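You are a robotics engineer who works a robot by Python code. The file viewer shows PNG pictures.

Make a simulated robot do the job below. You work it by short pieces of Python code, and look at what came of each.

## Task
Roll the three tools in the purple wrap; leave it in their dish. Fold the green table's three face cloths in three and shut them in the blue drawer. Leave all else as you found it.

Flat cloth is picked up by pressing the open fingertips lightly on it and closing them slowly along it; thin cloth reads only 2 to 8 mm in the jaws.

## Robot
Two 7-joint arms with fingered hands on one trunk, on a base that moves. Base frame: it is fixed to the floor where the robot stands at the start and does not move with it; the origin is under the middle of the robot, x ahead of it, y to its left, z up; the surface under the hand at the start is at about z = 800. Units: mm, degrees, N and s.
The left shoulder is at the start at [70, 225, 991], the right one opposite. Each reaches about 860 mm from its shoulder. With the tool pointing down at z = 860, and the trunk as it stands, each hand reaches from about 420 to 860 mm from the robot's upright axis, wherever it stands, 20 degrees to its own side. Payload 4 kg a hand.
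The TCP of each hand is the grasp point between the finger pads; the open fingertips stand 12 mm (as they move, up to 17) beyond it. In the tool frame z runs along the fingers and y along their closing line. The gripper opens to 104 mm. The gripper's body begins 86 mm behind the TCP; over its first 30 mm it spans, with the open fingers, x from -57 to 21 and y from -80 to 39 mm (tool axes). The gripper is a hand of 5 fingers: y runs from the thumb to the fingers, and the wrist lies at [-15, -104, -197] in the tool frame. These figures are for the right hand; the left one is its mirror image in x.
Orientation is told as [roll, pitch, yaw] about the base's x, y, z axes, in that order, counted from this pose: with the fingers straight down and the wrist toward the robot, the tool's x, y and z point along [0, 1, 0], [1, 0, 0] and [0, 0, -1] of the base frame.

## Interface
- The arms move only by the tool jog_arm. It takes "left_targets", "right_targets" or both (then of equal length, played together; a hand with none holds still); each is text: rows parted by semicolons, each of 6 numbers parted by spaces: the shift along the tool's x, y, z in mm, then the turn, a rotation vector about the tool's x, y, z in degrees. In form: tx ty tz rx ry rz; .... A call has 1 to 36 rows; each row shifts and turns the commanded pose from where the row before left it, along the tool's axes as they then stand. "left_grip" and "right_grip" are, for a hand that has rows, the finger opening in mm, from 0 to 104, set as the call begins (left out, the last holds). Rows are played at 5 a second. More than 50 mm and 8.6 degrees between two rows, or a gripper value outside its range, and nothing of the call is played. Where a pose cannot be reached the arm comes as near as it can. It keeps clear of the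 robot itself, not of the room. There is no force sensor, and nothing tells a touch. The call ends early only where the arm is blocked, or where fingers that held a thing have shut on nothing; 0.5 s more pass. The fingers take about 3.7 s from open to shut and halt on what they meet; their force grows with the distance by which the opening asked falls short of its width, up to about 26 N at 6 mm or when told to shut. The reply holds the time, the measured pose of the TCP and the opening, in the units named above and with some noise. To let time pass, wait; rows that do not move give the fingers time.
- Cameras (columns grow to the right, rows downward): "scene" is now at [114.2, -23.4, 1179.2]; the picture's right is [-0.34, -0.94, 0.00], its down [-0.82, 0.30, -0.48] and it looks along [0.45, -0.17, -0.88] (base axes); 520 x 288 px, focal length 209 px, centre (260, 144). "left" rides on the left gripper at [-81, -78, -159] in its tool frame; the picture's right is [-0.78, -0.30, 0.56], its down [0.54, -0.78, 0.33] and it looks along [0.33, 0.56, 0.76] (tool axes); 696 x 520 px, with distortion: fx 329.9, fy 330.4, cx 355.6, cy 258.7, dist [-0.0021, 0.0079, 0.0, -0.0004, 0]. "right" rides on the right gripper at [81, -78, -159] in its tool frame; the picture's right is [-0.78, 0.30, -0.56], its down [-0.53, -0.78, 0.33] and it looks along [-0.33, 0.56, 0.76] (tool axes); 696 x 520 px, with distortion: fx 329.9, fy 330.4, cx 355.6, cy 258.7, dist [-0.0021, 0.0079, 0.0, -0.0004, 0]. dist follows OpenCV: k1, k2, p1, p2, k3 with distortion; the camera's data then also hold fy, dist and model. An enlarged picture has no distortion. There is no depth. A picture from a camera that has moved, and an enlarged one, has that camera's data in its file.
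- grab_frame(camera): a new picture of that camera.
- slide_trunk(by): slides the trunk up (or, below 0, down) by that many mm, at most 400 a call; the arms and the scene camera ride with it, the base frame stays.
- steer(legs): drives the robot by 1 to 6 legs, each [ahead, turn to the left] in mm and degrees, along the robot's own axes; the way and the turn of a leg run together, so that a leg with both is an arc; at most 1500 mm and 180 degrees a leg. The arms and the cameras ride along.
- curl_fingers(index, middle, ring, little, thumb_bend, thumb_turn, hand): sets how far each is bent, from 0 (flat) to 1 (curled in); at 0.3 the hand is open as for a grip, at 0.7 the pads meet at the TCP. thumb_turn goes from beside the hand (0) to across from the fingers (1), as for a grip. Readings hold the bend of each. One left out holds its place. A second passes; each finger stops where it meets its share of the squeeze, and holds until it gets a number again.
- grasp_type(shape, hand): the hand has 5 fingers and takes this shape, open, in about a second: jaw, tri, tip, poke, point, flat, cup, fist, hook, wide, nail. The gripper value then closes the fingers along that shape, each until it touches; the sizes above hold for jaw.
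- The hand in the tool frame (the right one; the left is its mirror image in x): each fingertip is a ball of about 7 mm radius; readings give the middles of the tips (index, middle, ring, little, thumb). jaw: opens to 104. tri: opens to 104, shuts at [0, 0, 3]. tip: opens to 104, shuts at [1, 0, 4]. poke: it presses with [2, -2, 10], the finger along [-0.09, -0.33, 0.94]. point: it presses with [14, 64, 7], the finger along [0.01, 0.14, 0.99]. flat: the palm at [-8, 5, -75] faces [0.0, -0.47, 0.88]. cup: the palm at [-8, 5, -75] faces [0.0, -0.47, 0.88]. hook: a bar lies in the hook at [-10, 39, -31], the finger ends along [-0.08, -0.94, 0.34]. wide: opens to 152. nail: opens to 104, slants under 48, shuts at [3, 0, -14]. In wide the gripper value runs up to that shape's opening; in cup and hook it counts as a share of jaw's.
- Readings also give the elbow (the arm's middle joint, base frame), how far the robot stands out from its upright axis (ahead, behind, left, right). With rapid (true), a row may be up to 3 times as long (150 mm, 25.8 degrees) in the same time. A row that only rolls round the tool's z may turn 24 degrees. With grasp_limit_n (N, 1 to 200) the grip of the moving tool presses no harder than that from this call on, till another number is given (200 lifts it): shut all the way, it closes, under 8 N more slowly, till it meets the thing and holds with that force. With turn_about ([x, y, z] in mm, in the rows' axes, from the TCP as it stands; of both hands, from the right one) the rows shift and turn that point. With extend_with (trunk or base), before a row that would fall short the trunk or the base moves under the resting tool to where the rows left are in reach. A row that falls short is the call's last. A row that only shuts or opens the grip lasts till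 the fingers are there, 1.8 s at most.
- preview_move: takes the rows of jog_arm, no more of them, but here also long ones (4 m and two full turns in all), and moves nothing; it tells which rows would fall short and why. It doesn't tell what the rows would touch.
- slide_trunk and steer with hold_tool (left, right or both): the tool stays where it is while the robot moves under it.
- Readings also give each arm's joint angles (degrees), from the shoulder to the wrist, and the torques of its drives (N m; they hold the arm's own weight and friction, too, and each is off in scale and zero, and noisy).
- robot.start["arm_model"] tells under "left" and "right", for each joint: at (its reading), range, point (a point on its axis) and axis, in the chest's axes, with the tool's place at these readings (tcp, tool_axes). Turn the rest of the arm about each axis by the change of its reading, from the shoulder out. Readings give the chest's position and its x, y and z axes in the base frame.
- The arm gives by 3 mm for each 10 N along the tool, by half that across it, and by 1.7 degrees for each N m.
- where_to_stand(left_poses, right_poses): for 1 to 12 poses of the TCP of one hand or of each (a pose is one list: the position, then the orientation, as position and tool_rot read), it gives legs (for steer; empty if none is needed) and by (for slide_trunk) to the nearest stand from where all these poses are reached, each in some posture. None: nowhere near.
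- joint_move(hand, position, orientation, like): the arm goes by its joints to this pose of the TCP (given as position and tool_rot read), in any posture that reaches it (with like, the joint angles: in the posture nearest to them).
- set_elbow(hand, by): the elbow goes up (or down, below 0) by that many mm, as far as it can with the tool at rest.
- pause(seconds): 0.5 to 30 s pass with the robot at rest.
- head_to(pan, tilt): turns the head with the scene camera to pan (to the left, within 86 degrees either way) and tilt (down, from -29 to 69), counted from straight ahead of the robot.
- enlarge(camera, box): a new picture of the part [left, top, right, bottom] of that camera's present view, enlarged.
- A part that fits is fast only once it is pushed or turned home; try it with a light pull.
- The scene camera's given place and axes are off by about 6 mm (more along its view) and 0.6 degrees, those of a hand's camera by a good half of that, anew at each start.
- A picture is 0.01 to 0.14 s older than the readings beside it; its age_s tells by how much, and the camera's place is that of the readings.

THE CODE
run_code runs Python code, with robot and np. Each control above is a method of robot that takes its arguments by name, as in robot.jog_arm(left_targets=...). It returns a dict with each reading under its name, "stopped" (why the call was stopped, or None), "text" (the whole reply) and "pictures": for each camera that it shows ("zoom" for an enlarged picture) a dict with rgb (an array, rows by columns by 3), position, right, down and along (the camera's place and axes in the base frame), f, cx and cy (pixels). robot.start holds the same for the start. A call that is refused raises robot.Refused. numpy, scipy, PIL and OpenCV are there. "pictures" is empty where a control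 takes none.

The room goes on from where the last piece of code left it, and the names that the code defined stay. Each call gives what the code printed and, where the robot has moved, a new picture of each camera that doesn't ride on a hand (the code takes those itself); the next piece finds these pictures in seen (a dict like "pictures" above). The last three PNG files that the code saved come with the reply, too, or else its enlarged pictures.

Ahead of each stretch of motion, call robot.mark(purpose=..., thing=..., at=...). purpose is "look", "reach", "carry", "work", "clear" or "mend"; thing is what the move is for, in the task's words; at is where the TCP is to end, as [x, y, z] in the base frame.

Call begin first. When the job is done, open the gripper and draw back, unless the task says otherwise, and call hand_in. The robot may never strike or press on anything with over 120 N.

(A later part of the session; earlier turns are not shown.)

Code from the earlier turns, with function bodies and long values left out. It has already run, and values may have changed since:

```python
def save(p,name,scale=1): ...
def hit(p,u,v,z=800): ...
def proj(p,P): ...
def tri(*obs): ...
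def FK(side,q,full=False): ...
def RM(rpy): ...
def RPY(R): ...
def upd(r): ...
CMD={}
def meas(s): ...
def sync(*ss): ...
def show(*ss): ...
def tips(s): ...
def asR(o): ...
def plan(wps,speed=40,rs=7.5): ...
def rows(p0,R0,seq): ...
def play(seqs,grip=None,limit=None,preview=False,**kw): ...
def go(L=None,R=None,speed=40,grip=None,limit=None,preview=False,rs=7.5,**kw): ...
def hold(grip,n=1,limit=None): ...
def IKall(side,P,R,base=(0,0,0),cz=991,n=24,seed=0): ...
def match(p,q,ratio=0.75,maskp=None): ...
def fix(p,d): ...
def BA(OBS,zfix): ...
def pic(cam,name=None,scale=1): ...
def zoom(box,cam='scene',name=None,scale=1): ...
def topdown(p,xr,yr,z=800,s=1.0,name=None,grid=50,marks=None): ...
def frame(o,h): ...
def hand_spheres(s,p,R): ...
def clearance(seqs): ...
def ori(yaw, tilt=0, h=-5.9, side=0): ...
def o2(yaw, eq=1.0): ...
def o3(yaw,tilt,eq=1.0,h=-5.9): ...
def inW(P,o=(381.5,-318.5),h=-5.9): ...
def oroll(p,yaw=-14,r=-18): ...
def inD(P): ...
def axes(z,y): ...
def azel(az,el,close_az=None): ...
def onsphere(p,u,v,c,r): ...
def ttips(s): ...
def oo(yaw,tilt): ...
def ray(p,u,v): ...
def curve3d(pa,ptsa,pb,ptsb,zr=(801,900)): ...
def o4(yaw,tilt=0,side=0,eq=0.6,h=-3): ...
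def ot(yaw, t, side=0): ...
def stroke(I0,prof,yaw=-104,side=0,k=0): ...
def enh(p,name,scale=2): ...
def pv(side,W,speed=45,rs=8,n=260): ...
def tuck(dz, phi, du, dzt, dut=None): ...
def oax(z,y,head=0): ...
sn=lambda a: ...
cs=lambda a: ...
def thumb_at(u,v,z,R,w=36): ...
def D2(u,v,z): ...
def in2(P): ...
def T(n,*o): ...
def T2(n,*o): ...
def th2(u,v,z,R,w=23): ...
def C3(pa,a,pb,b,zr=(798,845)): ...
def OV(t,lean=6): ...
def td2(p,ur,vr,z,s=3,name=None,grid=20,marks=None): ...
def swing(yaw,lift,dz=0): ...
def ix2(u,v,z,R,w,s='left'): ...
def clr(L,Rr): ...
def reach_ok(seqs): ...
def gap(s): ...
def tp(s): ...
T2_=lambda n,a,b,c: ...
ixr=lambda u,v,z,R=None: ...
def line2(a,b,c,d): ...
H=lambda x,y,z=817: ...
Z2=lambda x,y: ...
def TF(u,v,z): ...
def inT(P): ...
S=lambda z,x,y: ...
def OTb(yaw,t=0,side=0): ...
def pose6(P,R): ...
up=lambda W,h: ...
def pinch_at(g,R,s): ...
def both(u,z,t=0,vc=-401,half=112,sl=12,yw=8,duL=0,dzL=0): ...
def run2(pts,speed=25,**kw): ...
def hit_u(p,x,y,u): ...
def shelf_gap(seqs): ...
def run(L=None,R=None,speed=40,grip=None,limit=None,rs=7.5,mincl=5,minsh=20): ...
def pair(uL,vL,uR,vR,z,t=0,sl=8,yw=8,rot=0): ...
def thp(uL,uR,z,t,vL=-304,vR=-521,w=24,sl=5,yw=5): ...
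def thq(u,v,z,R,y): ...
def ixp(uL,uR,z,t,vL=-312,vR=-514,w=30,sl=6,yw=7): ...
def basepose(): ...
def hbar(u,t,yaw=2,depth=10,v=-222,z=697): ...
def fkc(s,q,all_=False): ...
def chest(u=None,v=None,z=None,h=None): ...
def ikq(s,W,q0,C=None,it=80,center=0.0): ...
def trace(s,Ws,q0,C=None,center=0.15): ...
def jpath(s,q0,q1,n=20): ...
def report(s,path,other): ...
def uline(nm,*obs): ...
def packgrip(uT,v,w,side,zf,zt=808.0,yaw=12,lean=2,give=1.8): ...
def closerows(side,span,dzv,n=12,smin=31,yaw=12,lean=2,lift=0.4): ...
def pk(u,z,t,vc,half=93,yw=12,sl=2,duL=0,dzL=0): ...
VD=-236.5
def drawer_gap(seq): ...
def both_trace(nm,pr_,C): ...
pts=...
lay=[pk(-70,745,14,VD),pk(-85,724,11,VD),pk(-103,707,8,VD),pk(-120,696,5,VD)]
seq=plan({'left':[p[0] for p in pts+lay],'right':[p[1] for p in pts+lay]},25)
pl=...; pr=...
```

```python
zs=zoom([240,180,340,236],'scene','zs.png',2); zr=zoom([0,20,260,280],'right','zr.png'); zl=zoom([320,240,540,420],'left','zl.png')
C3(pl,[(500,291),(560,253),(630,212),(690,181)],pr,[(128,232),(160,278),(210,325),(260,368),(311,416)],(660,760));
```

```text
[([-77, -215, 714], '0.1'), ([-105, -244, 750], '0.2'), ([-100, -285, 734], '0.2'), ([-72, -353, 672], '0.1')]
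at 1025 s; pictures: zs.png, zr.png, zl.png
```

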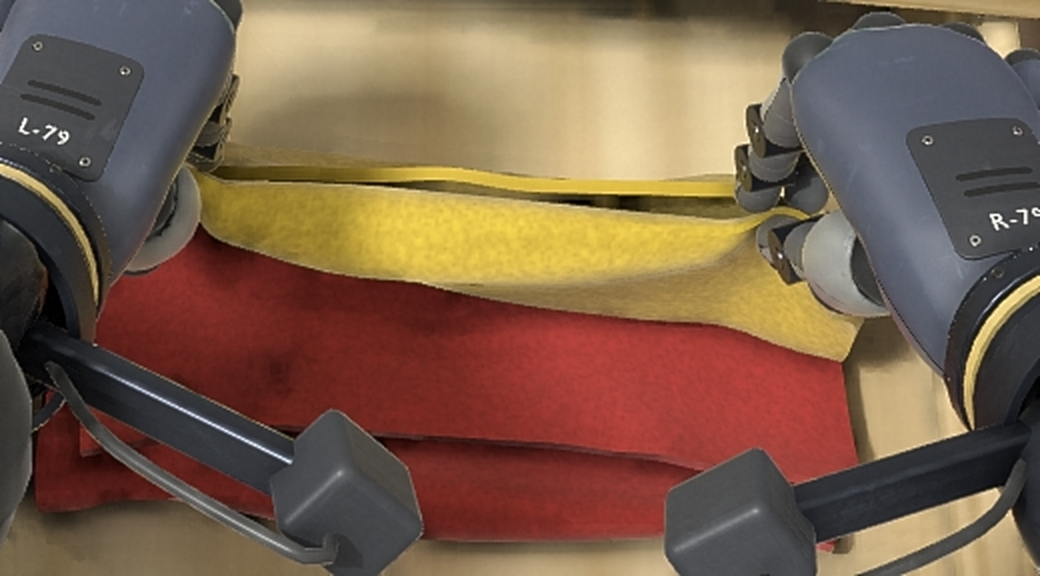

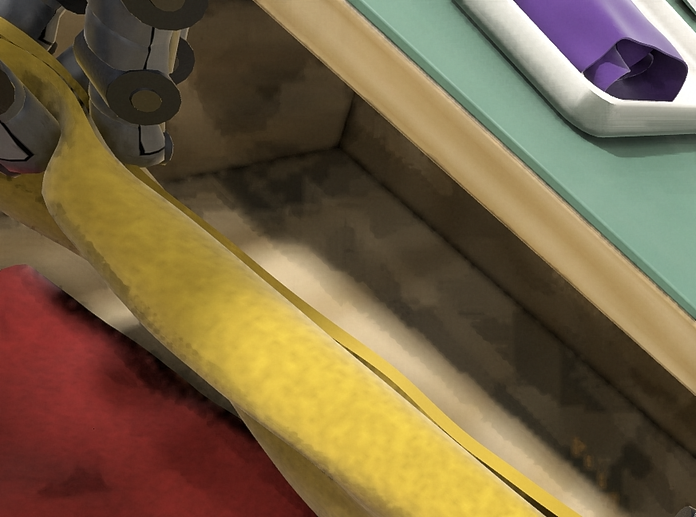

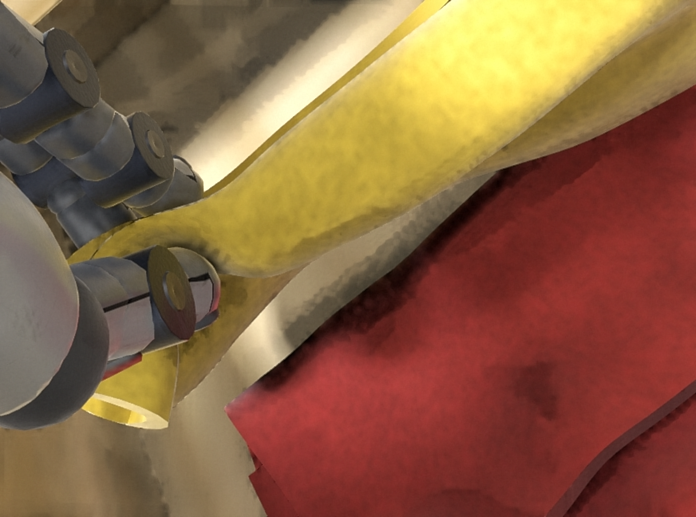

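```python
T('BR',(pr,311,416),S(zs,843,360))
lay=[pk(-59,752,15,VD,93.5,duL=-6),pk(-66,738,14,VD,93.5,duL=-3),pk(-84,720,11,VD,93.5),pk(-103,706,9,VD,93.5),pk(-120,697,7,VD,93.5)]
seq=plan({'left':[p[0] for p in lay],'right':[p[1] for p in lay]},12); print(min(clearance(seq)),drawer_gap(seq))
print(run2(lay,12)); show(); tp('left'); tp('right')
pl=pic('left','l.png',1); pr=pic('right','r.png',1); zs=zoom([235,185,345,246],'scene','zs.png',2)
```

```text
BR [ 272.3 -205.9  689.6] [0.2, 0.2] [ -83.1 -363.7  689.6]
15 [(6, 0, 'right', 755, 32), (7, 0, 'right', 745, 32), (11, 0, 'left', 755, 32), (12, 0, 'left', 745, 32)]
True
left pos [252.8  17.  698.2] rot [-2.0, -7.1, -17.1] err [-1.7 -0.2  1.2] w 0.0 elbow [202.0, 359.0, 988.0] q [46.1, 30.8, -111.2, 114.0, -11.3, -74.8, 102.2]
right pos [ 237.8 -168.5  698.8] rot [1.7, -7.3, 7.1] err [-0.6  0.7  1.8] w 0.0 elbow [-163.0, -345.0, 908.0] q [-21.7, 24.9, -25.0, 119.1, -6.1, -47.1, 28.1]
t 1027.4 stopped None
left [[-119.9, -150.6, 694.3], [-115.3, -133.9, 694.2], [-115.8, -115.1, 698.2], [-112.0, -101.2, 708.7], [-136.2, -141.4, 692.2]] gap 18.8
right [[-115.0, -323.0, 694.8], [-114.3, -338.4, 692.7], [-115.3, -356.0, 696.8], [-111.0, -370.6, 709.4], [-130.1, -330.3, 694.3]] gap 16.7
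at 1027 s; pictures: scene, l.png, r.png, zs.png
```

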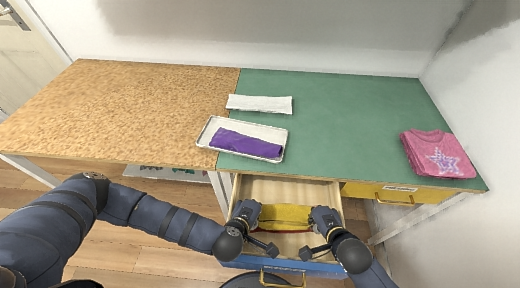

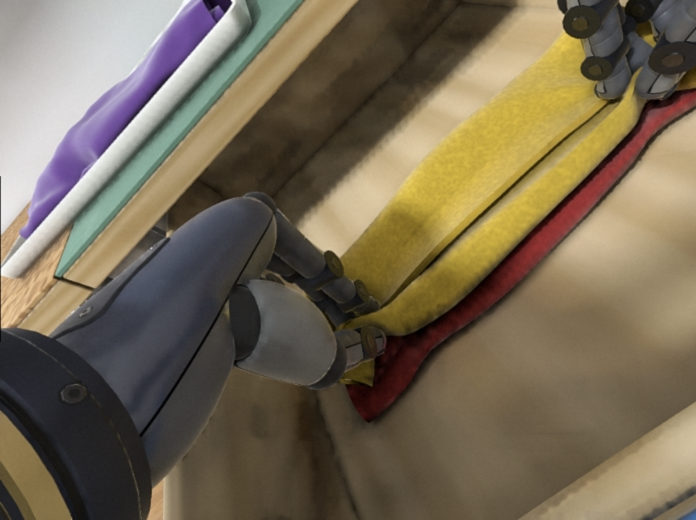

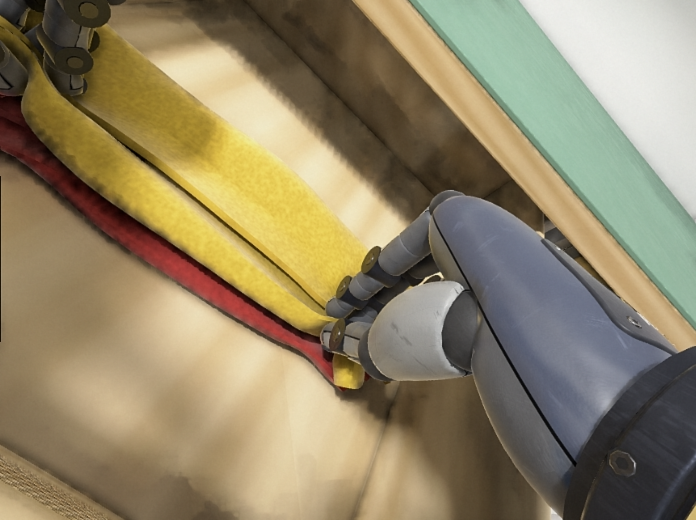

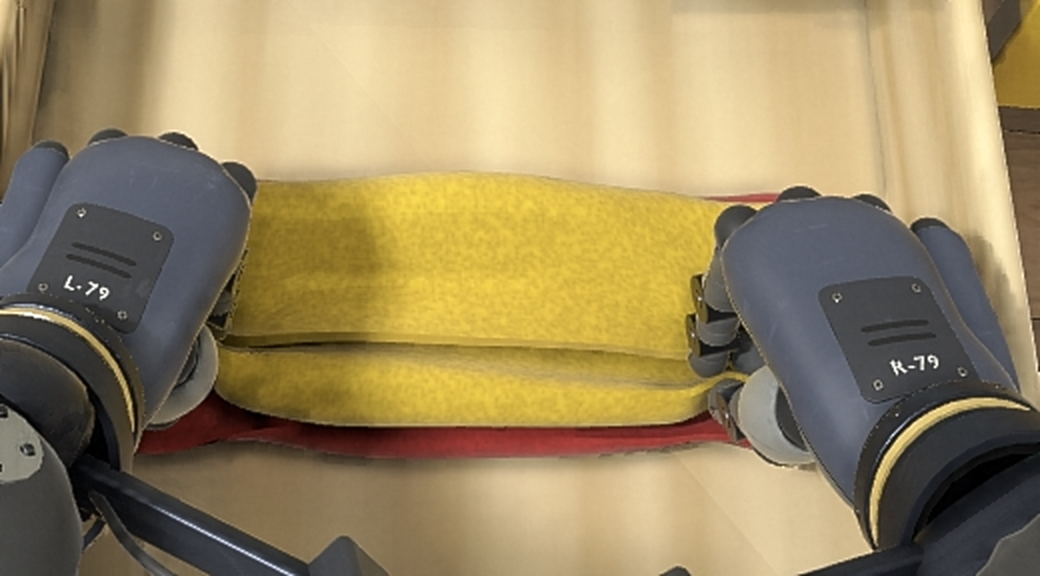

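```python
robot.mark(purpose='clear',thing='yellow face cloth',at=[float(x) for x in D2(-80,-330,850)])
pts=[pk(-126,699,5,VD,93.5),pk(-135,705,2,VD,93.5)]
seq=plan({'left':[p[0] for p in pts],'right':[p[1] for p in pts]},2.4); print(len(seq['left']),drawer_gap(seq),min(clearance(seq))); play(seq,{'left':46,'right':46})
pts=[pk(-134,735,2,VD,94),pk(-112,800,5,VD,95),pk(-55,862,8,VD+25,96)]
print(run2(pts,[14,28,32])); show()
pl=pic('left','l.png',1); pr=pic('right','r.png',1); zs=zoom([235,185,345,246],'scene','zs.png',2)
```

```text
8 [(19, 1, 'left', 698, 42), (19, 2, 'right', 698, 42), (20, 1, 'left', 698, 42), (20, 2, 'right', 698, 42)] 10
True
left pos [320.   39.4 862.5] rot [-2.1, -8.0, -17.0] err [-1.6  0.4  0.5] w 45.9 elbow [237.0, 405.0, 1084.0] q [65.5, 40.9, -99.8, 132.4, 13.4, -79.2, 90.3]
right pos [ 304.1 -152.3  863. ] rot [1.8, -7.9, 7.4] err [-1.  0.  1.] w 46.1 elbow [-46.0, -339.0, 887.0] q [0.7, 21.8, -25.1, 135.2, 6.0, -82.2, 24.1]
t 1032.0 stopped None
at 1032 s; pictures: scene, l.png, r.png, zs.png
```

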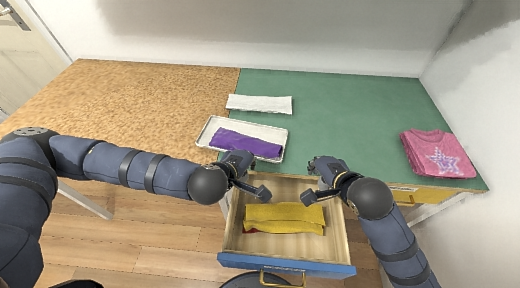

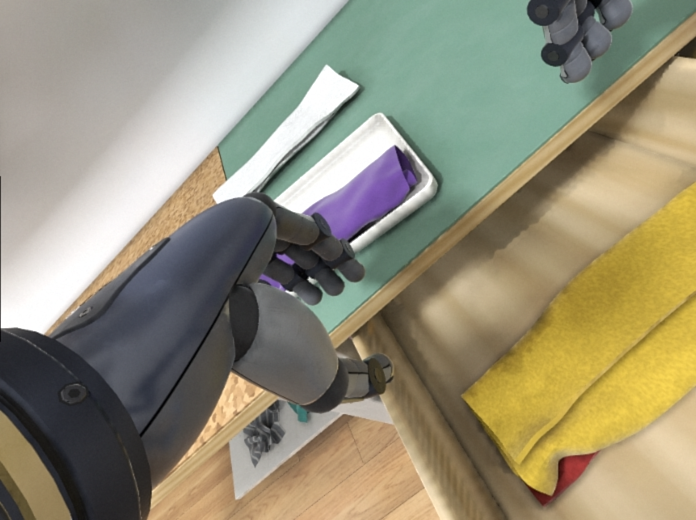

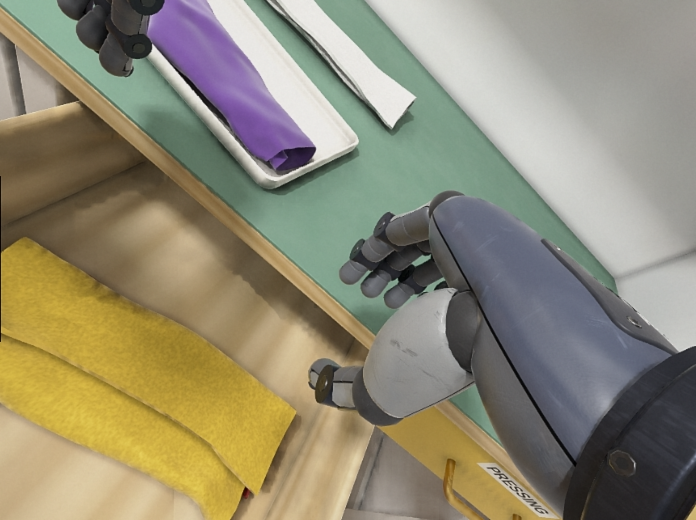

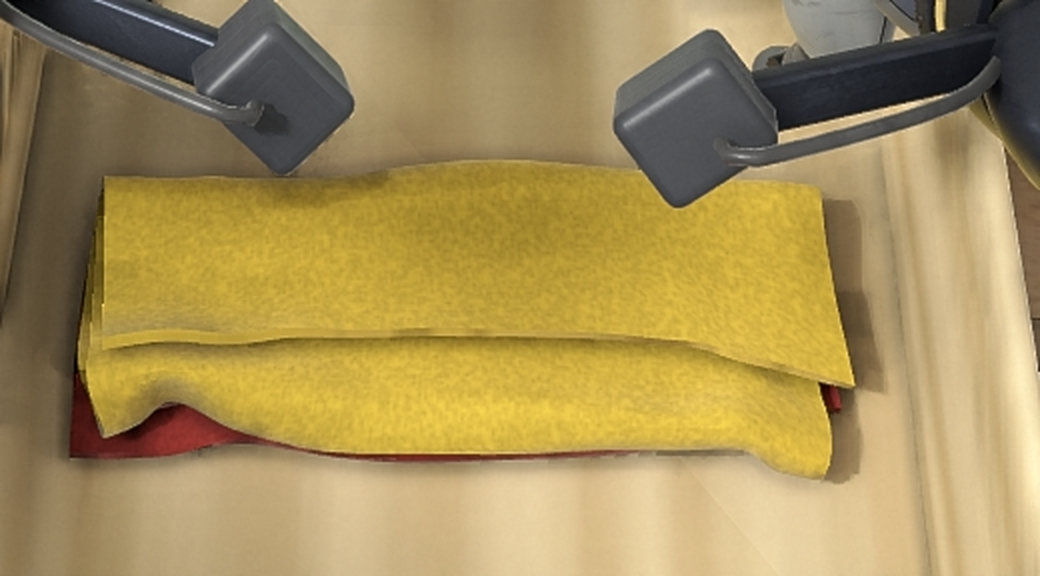

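```python
T('FL',(pl,461,396),S(zs,105,177),(pr,24,238)); T('FR',(pr,296,414),S(zs,822,185)); T('flapR',(pr,254,494),S(zs,855,385)); T('NL',(pl,552,496),S(zs,106,437))
td2(zs,(-190,-10),(-400,-80),686,3,'ts.png')
```

```text
FL [307.   50.7 692.6] [0.3, 0.6, 0.9] [ -70.5 -105.1  692.6]
FR [ 297.6 -206.   714.1] [1.1, 1.1] [ -57.9 -361.6  714.1]
flapR [ 236.8 -212.7  686.4] [1.5, 1.5] [-117.9 -373.5  686.4]
NL [218.3  46.3 683.6] [0.3, 0.3] [-158.5 -117.1  683.6]
at 1032 s; pictures: ts.png
```

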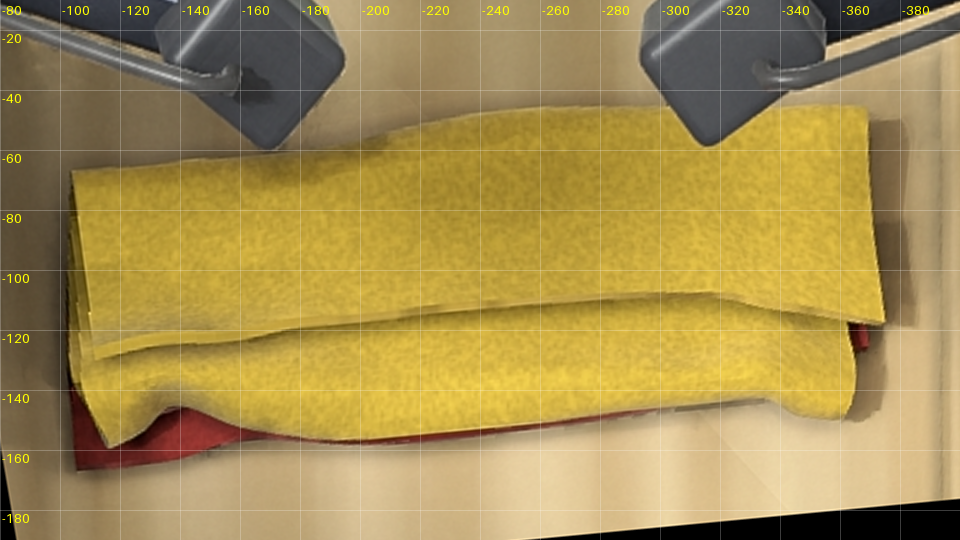

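```python
VWc=-115.5
pts=[pk(20,895,9,-185,95),pk(190,892,11,-130,94),pk(287,862,12,VWc,93.5)]
robot.mark(purpose='reach',thing='white face cloth',at=[float(x) for x in D2(290,-209,816)])
print(run2(pts,[32,42,28])); show(); tp('left'); tp('right')
pl=pic('left','l.png',1); pr=pic('right','r.png',1)
```

```text
True
left pos [668.8 102.8 864.8] rot [-2.1, -12.2, -17.1] err [-1.5 -0.   2.8] w 45.9 elbow [290.0, 328.0, 1129.0] q [77.9, 26.4, -98.7, 57.2, 58.6, -27.7, 41.3]
right pos [652.9 -81.9 865.1] rot [2.2, -12.2, 7.3] err [-1.4  1.6  3.1] w 46.1 elbow [225.1, -237.0, 1024.0] q [56.0, 0.4, -40.6, 47.8, 18.7, -47.7, 21.8]
t 1034.8 stopped None
left [[314.1, -34.2, 866.7], [317.2, -18.8, 866.3], [321.6, -2.3, 869.0], [323.7, 13.6, 882.4], [256.0, -16.3, 855.5]] gap 61.9
right [[313.9, -195.6, 867.4], [317.4, -211.7, 867.1], [320.2, -228.1, 870.4], [322.4, -242.8, 881.8], [256.4, -213.8, 855.6]] gap 61.5
at 1035 s; pictures: scene, l.png, r.png
```

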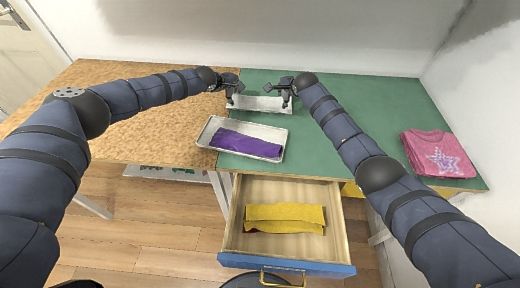

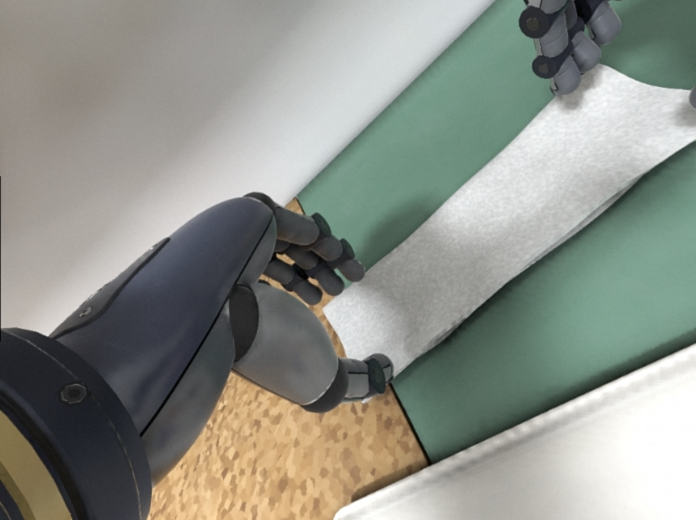

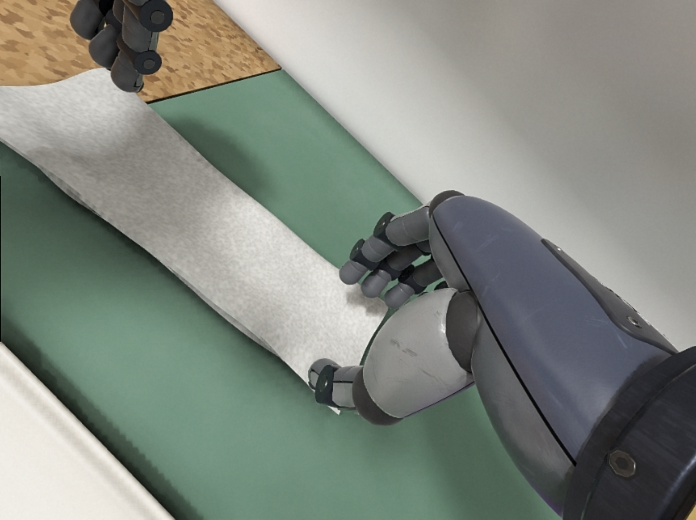

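```python
td2(pl,(220,390),(-270,40),817,2.8,'tl.png',marks=[in2(x)[:2] for x in tips('left')[[0,1,4]]]); td2(pr,(220,390),(-280,30),817,2.8,'tr.png',marks=[in2(x)[:2] for x in tips('right')[[0,1,4]]])
zs=zoom([218,88,302,122],'scene','zs.png',2)
```

```text
at 1035 s; pictures: tl.png, tr.png, zs.png
```

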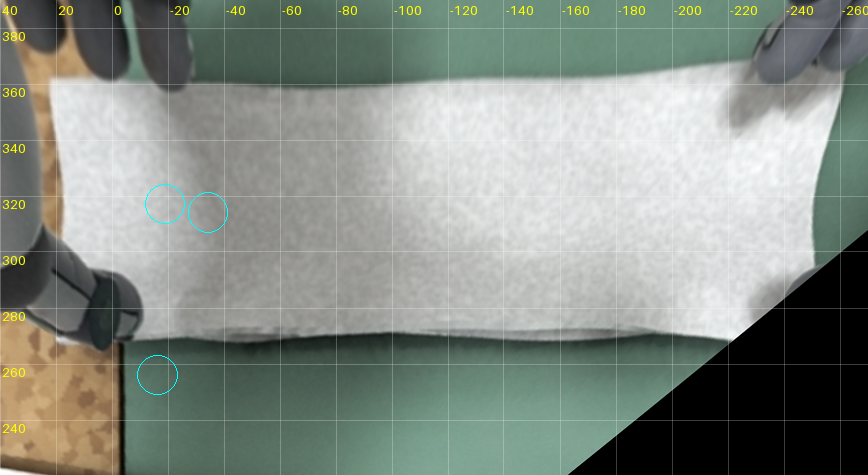

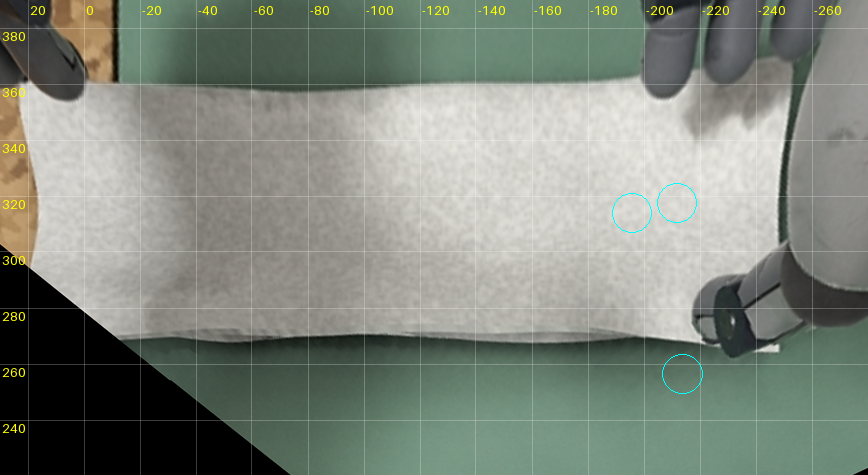

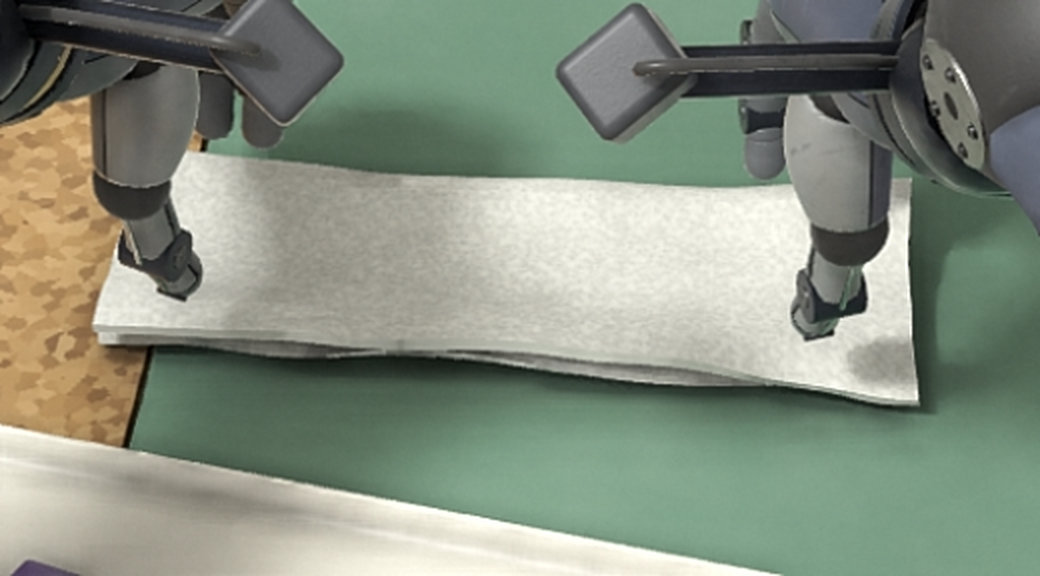

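```python
GL,tL=packgrip(258.5,-16,43,'left',820.6,give=5.0); GR,tR=packgrip(257.5,-215,43,'right',820.6,give=5.2); print(tL,tR,np.round(in2(GL[0]),1),np.round(in2(GR[0]),1))
print(run([up(GL,20),GL],[up(GR,20),GR],[14,7],grip={'left':43,'right':43})); show(); tp('left'); tp('right')
zl=zoom([290,230,520,420],'left','zl.png'); zr=zoom([190,230,420,420],'right','zr.png')
```

```text
13.561135135682305 13.561135135682305 [285.4 -21.6 812.7] [ 284.4 -209.4  812.5]
True
left pos [667.  103.6 818.8] rot [-2.2, -13.7, -17.0] err [-1.8  0.2  6.1] w 42.8 elbow [286.0, 317.0, 1099.0] q [72.2, 24.3, -97.5, 52.3, 52.4, -22.3, 44.2]
right pos [650.1 -81.8 818.6] rot [1.9, -13.5, 7.4] err [-1.6  1.8  6.1] w 43.6 elbow [217.0, -228.0, 1011.0] q [53.3, -0.9, -41.1, 42.3, 16.1, -39.5, 22.4]
t 1036.3 stopped None
left [[310.5, -33.3, 821.6], [313.7, -16.8, 821.0], [317.1, -0.9, 824.0], [320.0, 14.8, 836.4], [258.4, -15.1, 808.8]] gap 56.7
right [[308.3, -195.2, 821.6], [313.1, -212.7, 820.6], [315.6, -228.3, 824.7], [318.6, -243.3, 836.6], [255.8, -213.6, 809.6]] gap 56.9
at 1036 s; pictures: scene, zl.png, zr.png
```

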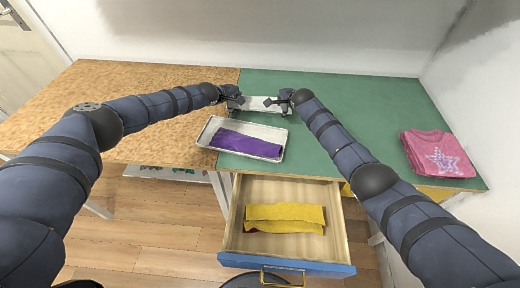

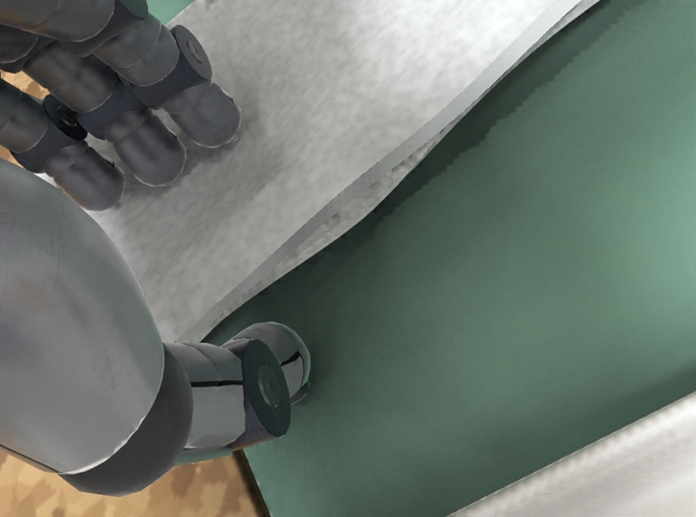

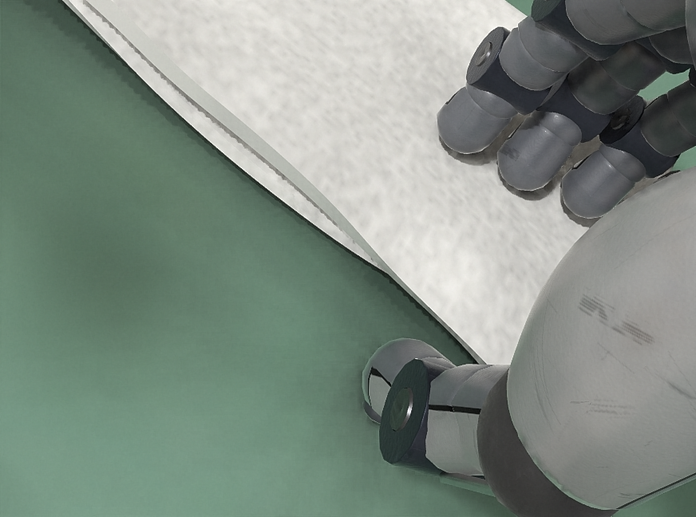

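```python
r=play({'left':closerows('left',58,14.0,11,35,lift=0.6),'right':closerows('right',58,14.0,11,35,lift=0.6)},{'left':0,'right':0},14); show(); tp('left'); tp('right')
zl=zoom([290,230,520,420],'left','zl.png'); zr=zoom([190,230,420,420],'right','zr.png')
```

```text
left pos [667.2 102.  819.7] rot [-2.2, -23.9, -17.3] err [-1.6 -1.4  6.4] w 0.0 elbow [262.0, 337.0, 1057.0] q [62.1, 27.6, -82.6, 58.2, 20.0, -19.8, 61.1]
right pos [650.3 -80.5 819.9] rot [1.9, -24.0, 7.5] err [-1.4  3.1  6.8] w 0.0 elbow [192.0, -240.0, 979.0] q [46.5, 1.4, -39.9, 50.5, 3.9, -31.2, 30.4]
t 1038.8 stopped None
left [[288.5, -26.9, 817.2], [291.7, -13.9, 816.0], [290.2, 4.0, 817.8], [291.2, 18.4, 830.6], [274.1, -20.1, 810.4]] gap 17.3
right [[287.3, -199.4, 816.5], [290.4, -215.4, 817.1], [288.7, -233.3, 819.0], [289.7, -248.8, 830.6], [274.9, -207.8, 811.8]] gap 15.6
at 1039 s; pictures: scene, zl.png, zr.png
```

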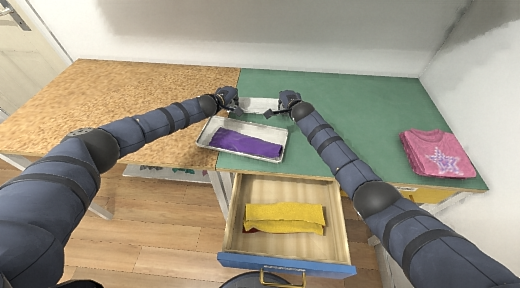

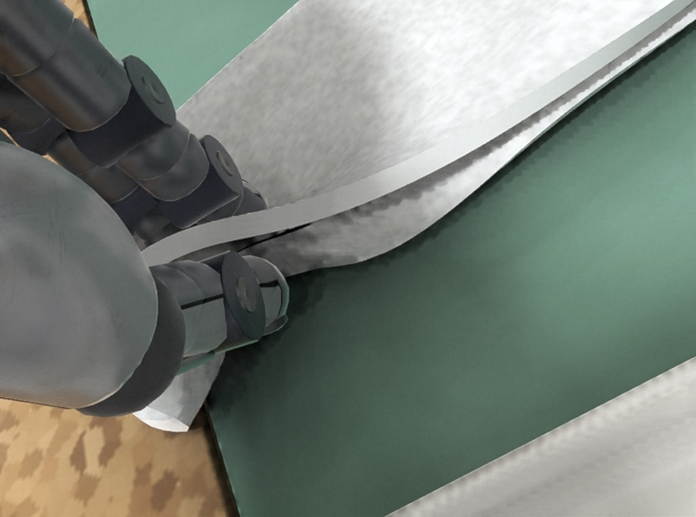

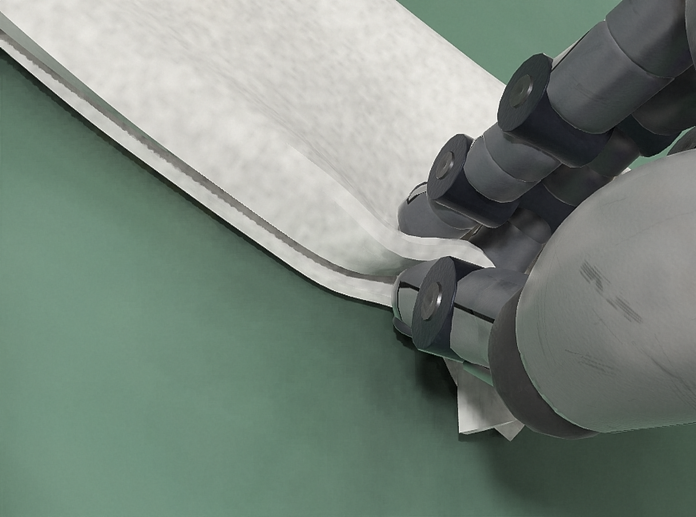

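```python
robot.mark(purpose='carry',thing='white face cloth',at=[float(x) for x in D2(-115,-330,720)])
print(run([up(CMD['left'],19)],[up(CMD['right'],19)],7)); tp('left'); tp('right')
zl=zoom([290,230,520,420],'left','zl.png'); zr=zoom([190,230,420,420],'right','zr.png'); zs=zoom([218,88,302,122],'scene','zs.png',2)
```

```text
True
left [[288.1, -25.8, 831.2], [290.3, -12.0, 830.1], [289.9, 5.0, 832.9], [290.7, 19.5, 844.6], [273.6, -19.0, 824.5]] gap 17.4
right [[286.5, -200.2, 832.6], [289.9, -217.1, 830.1], [288.9, -234.5, 833.4], [289.9, -250.0, 845.1], [275.2, -208.9, 826.3]] gap 15.6
at 1040 s; pictures: scene, zl.png, zr.png, zs.png
```

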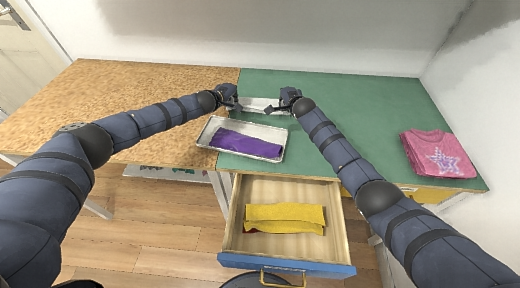

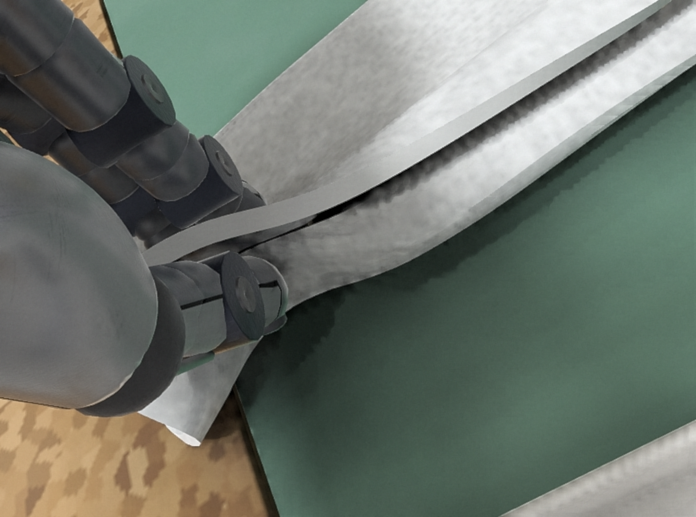

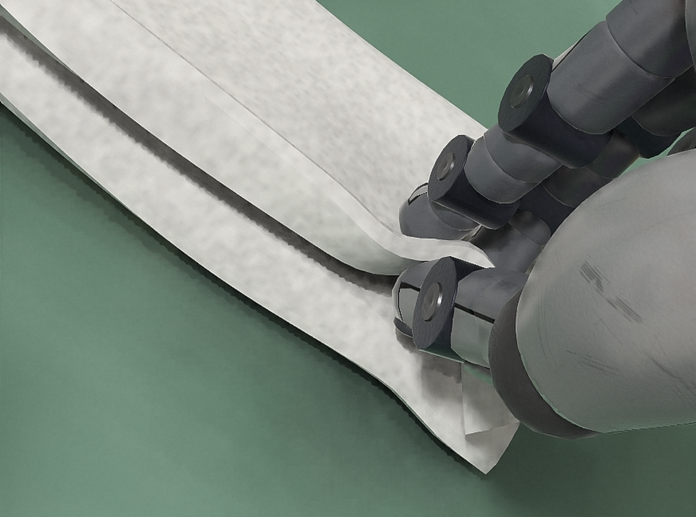

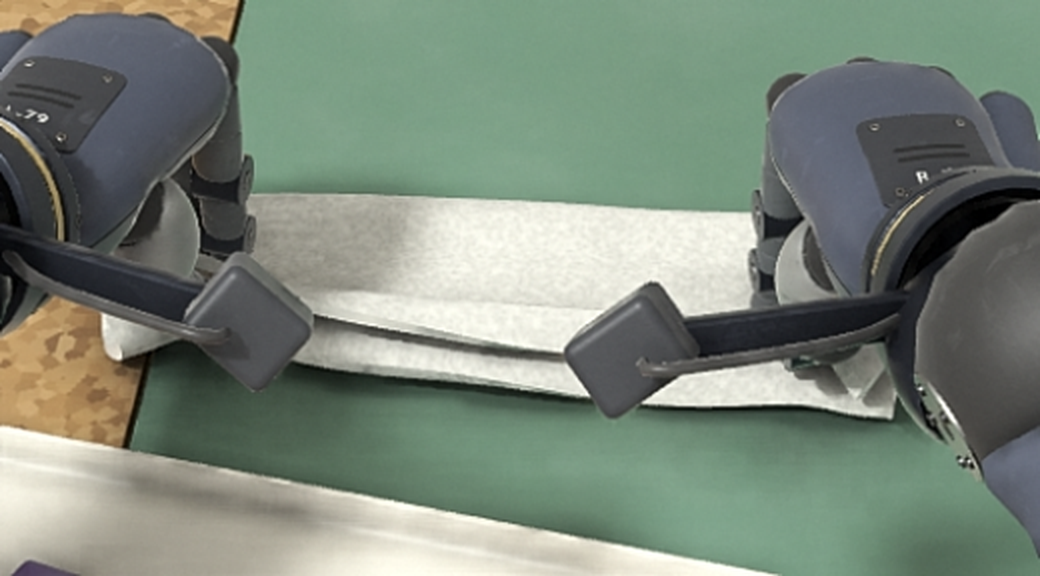

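```python
zr=zoom([0,20,200,180],'right','zr.png'); zl=zoom([520,40,696,200],'left','zl.png')
```

```text
at 1040 s; pictures: zr.png, zl.png
```

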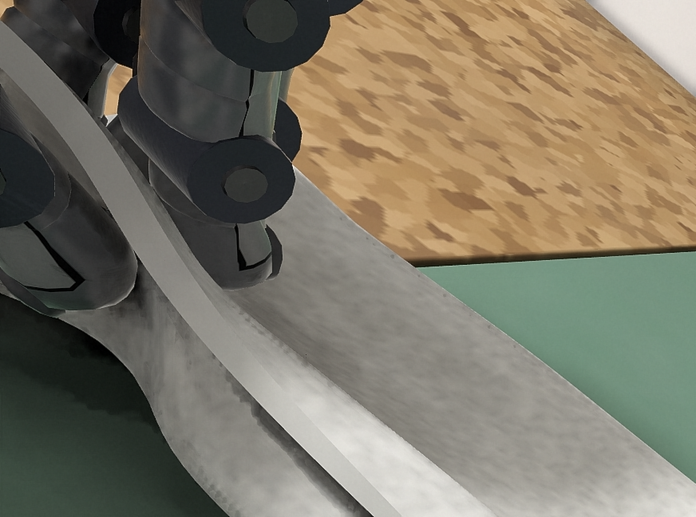

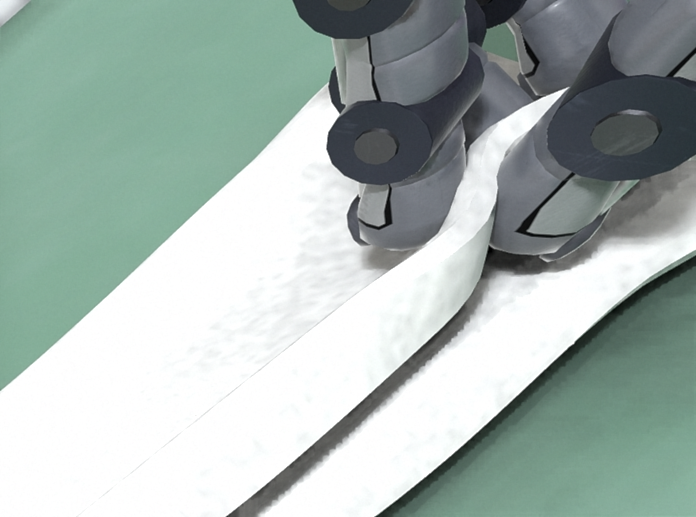

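```python
robot.mark(purpose='mend',thing='white face cloth',at=[float(x) for x in D2(298,-209,816)])
a=pair(291,-21.6,297,-209.4,831,22,2,12); run2([a],7)
pts=[pair(293,-21.6,298,-209.4,835,16,2,12),pair(295,-21.6,297,-209.4,842,11,2,12)]
seq=plan({'left':[p[0] for p in pts],'right':[p[1] for p in pts]},2,rs=1.4); print(len(seq['left']),reach_ok(seq),min(clearance(seq)))
play(seq,{'left':55,'right':55}); show(); tp('left'); tp('right')
pl=pic('left'); pr=pic('right')
td2(pl,(220,390),(-270,40),814,2.8,'tl.png',marks=[in2(x)[:2] for x in tips('left')[[0,1,4]]]); td2(pr,(220,390),(-280,30),814,2.8,'tr.png',marks=[in2(x)[:2] for x in tips('right')[[0,1,4]]])
zs=zoom([218,88,302,122],'scene','zs.png',2)
```

```text
8 True 20
left pos [677.  103.5 844.1] rot [-2.0, -11.0, -16.9] err [-1.3  0.9  2.1] w 55.3 elbow [295.0, 308.0, 1124.1] q [77.4, 22.8, -101.8, 50.2, 65.6, -24.8, 36.1]
right pos [663.5 -83.8 844.3] rot [2.2, -11.2, 7.2] err [-0.7  0.9  2.3] w 55.1 elbow [234.0, -226.0, 1039.0] q [59.1, -1.5, -43.9, 37.8, 22.7, -42.0, 20.7]
t 1043.0 stopped None
left [[326.4, -34.2, 846.7], [330.7, -16.5, 846.8], [332.7, -0.6, 850.4], [335.5, 13.5, 861.7], [260.4, -13.7, 834.8]] gap 70.1
right [[329.5, -194.8, 846.9], [333.3, -211.5, 847.3], [336.1, -227.6, 850.6], [338.6, -243.0, 860.8], [263.4, -215.3, 834.9]] gap 70.2
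at 1043 s; pictures: scene, tl.png, tr.png, zs.png
```

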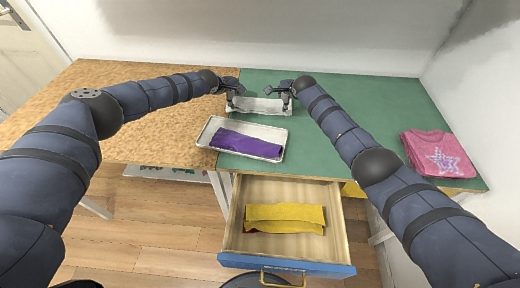

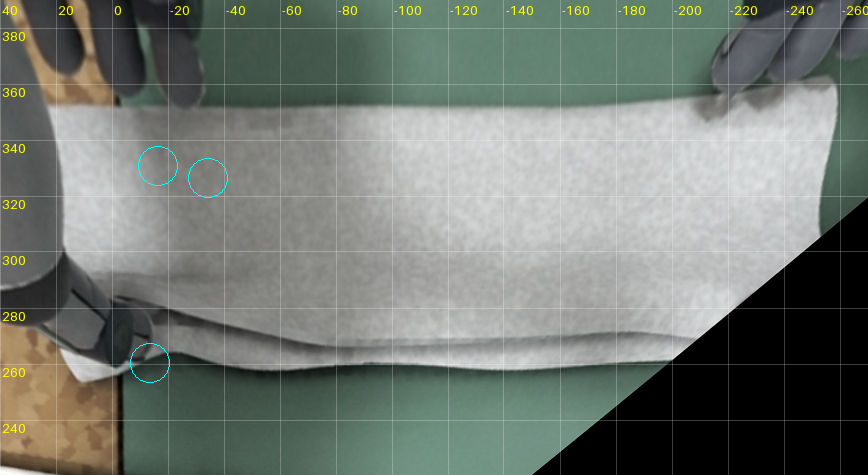

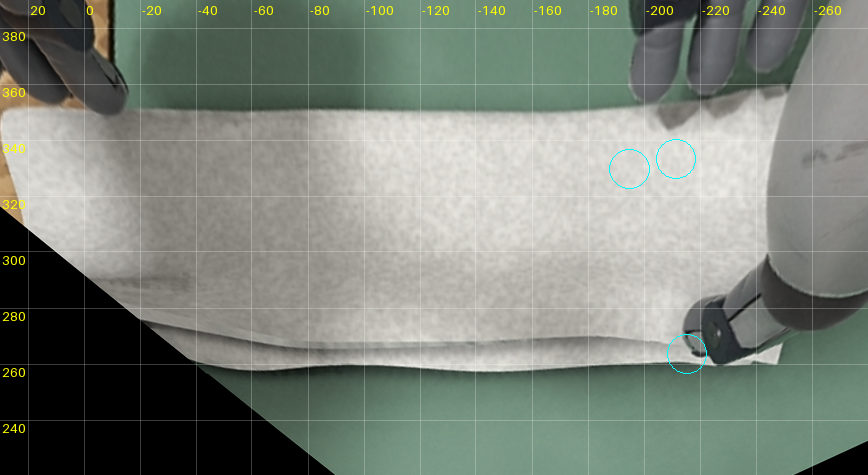

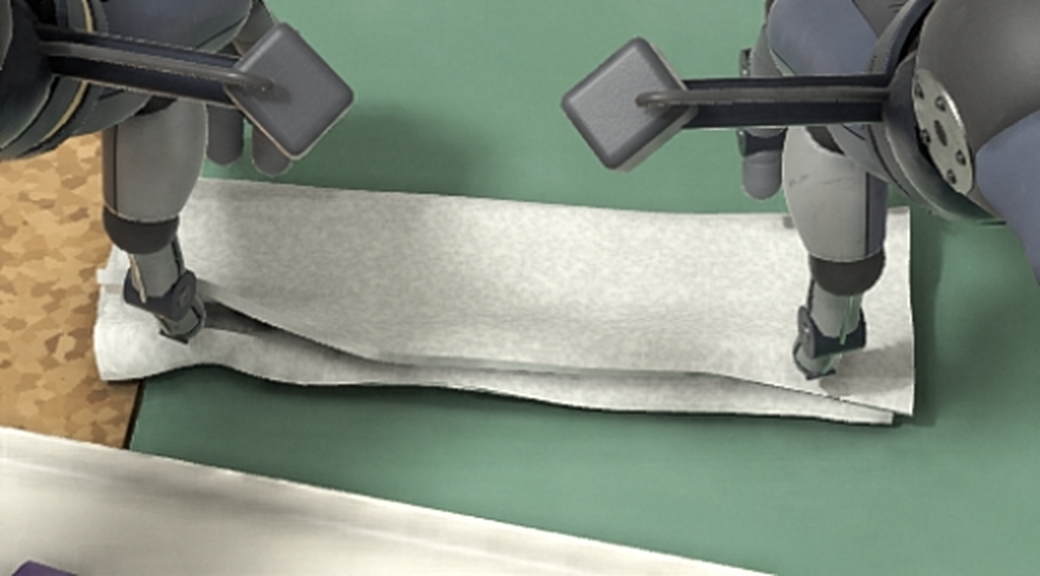

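```python
GL,tL=packgrip(253,-16,55,'left',820.8,zt=806.6,give=4.6); GR,tR=packgrip(251.5,-214,55,'right',820.8,zt=806.6,give=4.6); print(tL,tR,np.round(in2(GL[0]),1),np.round(in2(GR[0]),1))
print(run([up(GL,24),GL],[up(GR,24),GR],[8,7])); show(); tp('left'); tp('right')
zl=zoom([290,230,520,420],'left','zl.png'); zr=zoom([190,230,420,420],'right','zr.png')
pl=pic('left'); print('rim',[np.round(in2(hit(pl,x,y,817)),0).tolist() for x,y in ((400,480),(690,340))]); save(pl['raw'],'l.png',1)
```

```text
12.54127445826339 12.54127445826339 [285.8 -22.9 812.5] [ 284.3 -207.1  812.5]
OFF left [-1.7  1.4  7.5] time_s: 1044.6
left_position: [667.4, 103.5, 820.0]
left_tool_rot: [-2.2, -12.5, -16.8]
left_gripper_width: 54.7
left_shape: jaw
left_bend: [0.49, 0.49, 0.49, 0.49, 0.49, 1.0]
left_fingertips: [[-6.2,
OFF right [-1.7  1.5  7.3] time_s: 1044.6
left_position: [667.4, 103.5, 820.0]
left_tool_rot: [-2.2, -12.5, -16.8]
left_gripper_width: 54.7
left_shape: jaw
left_bend: [0.49, 0.49, 0.49, 0.49, 0.49, 1.0]
left_fingertips: [[-6.2,
True
left pos [667.4 103.5 820. ] rot [-2.2, -12.5, -16.8] err [-1.7  1.4  7.5] w 54.7 elbow [290.0, 312.0, 1108.0] q [74.2, 23.4, -101.2, 51.0, 57.2, -22.0, 43.1]
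right pos [650.1 -79.9 819.8] rot [2.1, -12.7, 7.3] err [-1.7  1.5  7.3] w 54.5 elbow [222.0, -230.0, 1018.0] q [54.9, -0.6, -44.5, 41.0, 18.7, -39.6, 24.0]
t 1044.6 stopped None
left [[316.7, -34.9, 823.5], [321.0, -17.2, 823.6], [323.0, -1.4, 827.1], [325.4, 13.0, 838.4], [251.1, -14.7, 809.8]] gap 70.0
right [[315.7, -192.1, 823.3], [319.5, -208.7, 823.7], [322.2, -224.9, 827.0], [324.5, -240.2, 837.3], [250.0, -213.7, 810.2]] gap 70.5
rim [[204.0, -5.0, 817.0], [188.0, -118.0, 817.0]]
at 1045 s; pictures: scene, zl.png, zr.png, l.png
```

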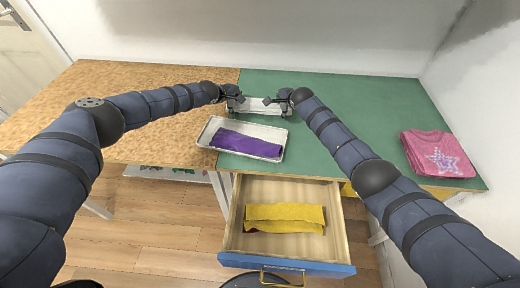

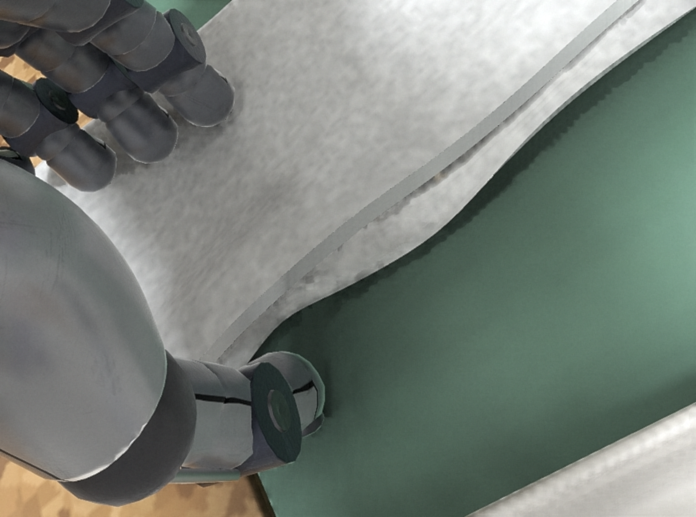

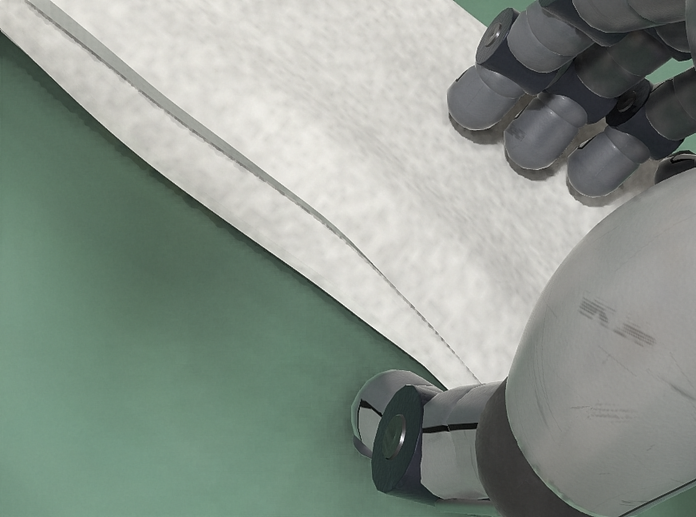

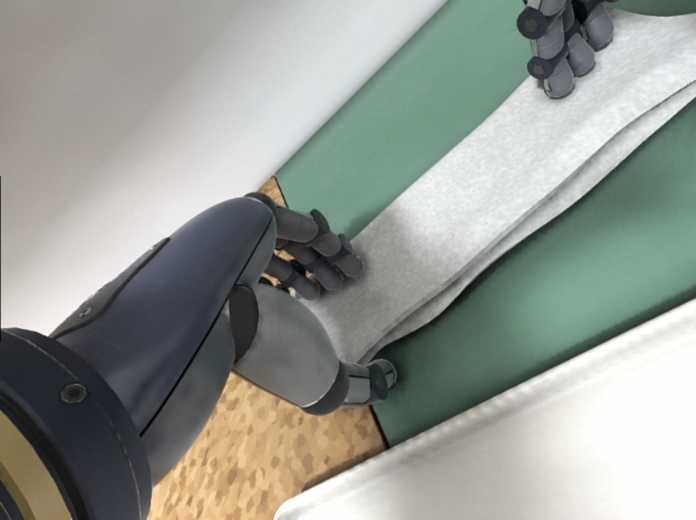

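```python
a=pair(286.5,-22.9,285,-207.1,813.9,10,2,12); run2([a],2,rs=1.3); show(); tp('left'); tp('right')
r=play({'left':closerows('left',71,12.2,13,22.5,lift=0.2),'right':closerows('right',71,12.2,13,22.5,lift=0.2)},{'left':0,'right':0},14); show(); tp('left'); tp('right')
zl=zoom([290,230,520,420],'left','zl.png'); zr=zoom([190,230,420,420],'right','zr.png'); zl2=zoom([520,40,696,200],'left','zl2.png')
```

```text
left pos [668.8 102.7 818.5] rot [-2.0, -10.1, -16.8] err [-1.   0.7  4.6] w 55.3 elbow [294.0, 302.0, 1115.0] q [76.0, 21.7, -104.5, 48.6, 65.8, -22.7, 37.8]
right pos [651.6 -79.9 818.8] rot [2.0, -10.1, 7.5] err [-0.9  1.5  4.9] w 56.0 elbow [229.0, -226.0, 1030.1] q [57.5, -1.4, -46.4, 37.5, 22.8, -40.6, 22.4]
t 1045.5 stopped None
left [[317.5, -35.2, 820.6], [322.6, -18.0, 820.6], [324.7, -2.1, 824.2], [327.6, 12.1, 835.6], [251.8, -14.4, 809.1]] gap 69.9
right [[317.3, -191.9, 820.7], [321.1, -208.4, 821.1], [324.0, -224.5, 824.5], [326.9, -239.8, 834.8], [251.2, -212.3, 809.8]] gap 70.0
left pos [667.2 101.5 821.5] rot [-2.1, -33.2, -17.1] err [-2.6 -0.5  7.4] w 0.0 elbow [234.0, 337.0, 1012.0] q [51.0, 26.9, -66.5, 60.0, -7.5, -16.4, 72.4]
right pos [650.2 -78.6 820.3] rot [2.2, -33.0, 7.3] err [-2.3  2.8  6.2] w 0.7 elbow [176.0, -242.0, 962.0] q [42.3, 2.0, -39.5, 52.3, -12.1, -22.2, 43.7]
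t 1048.5 stopped None
left [[288.7, -31.3, 820.3], [293.2, -13.5, 819.0], [290.5, 2.6, 819.8], [288.9, 19.6, 831.6], [271.0, -22.4, 809.6]] gap 22.5
right [[289.8, -196.1, 819.4], [293.7, -213.3, 820.0], [290.1, -231.2, 819.4], [288.0, -248.6, 829.8], [272.8, -205.9, 810.5]] gap 21.6
at 1048 s; pictures: scene, zl.png, zr.png, zl2.png
```

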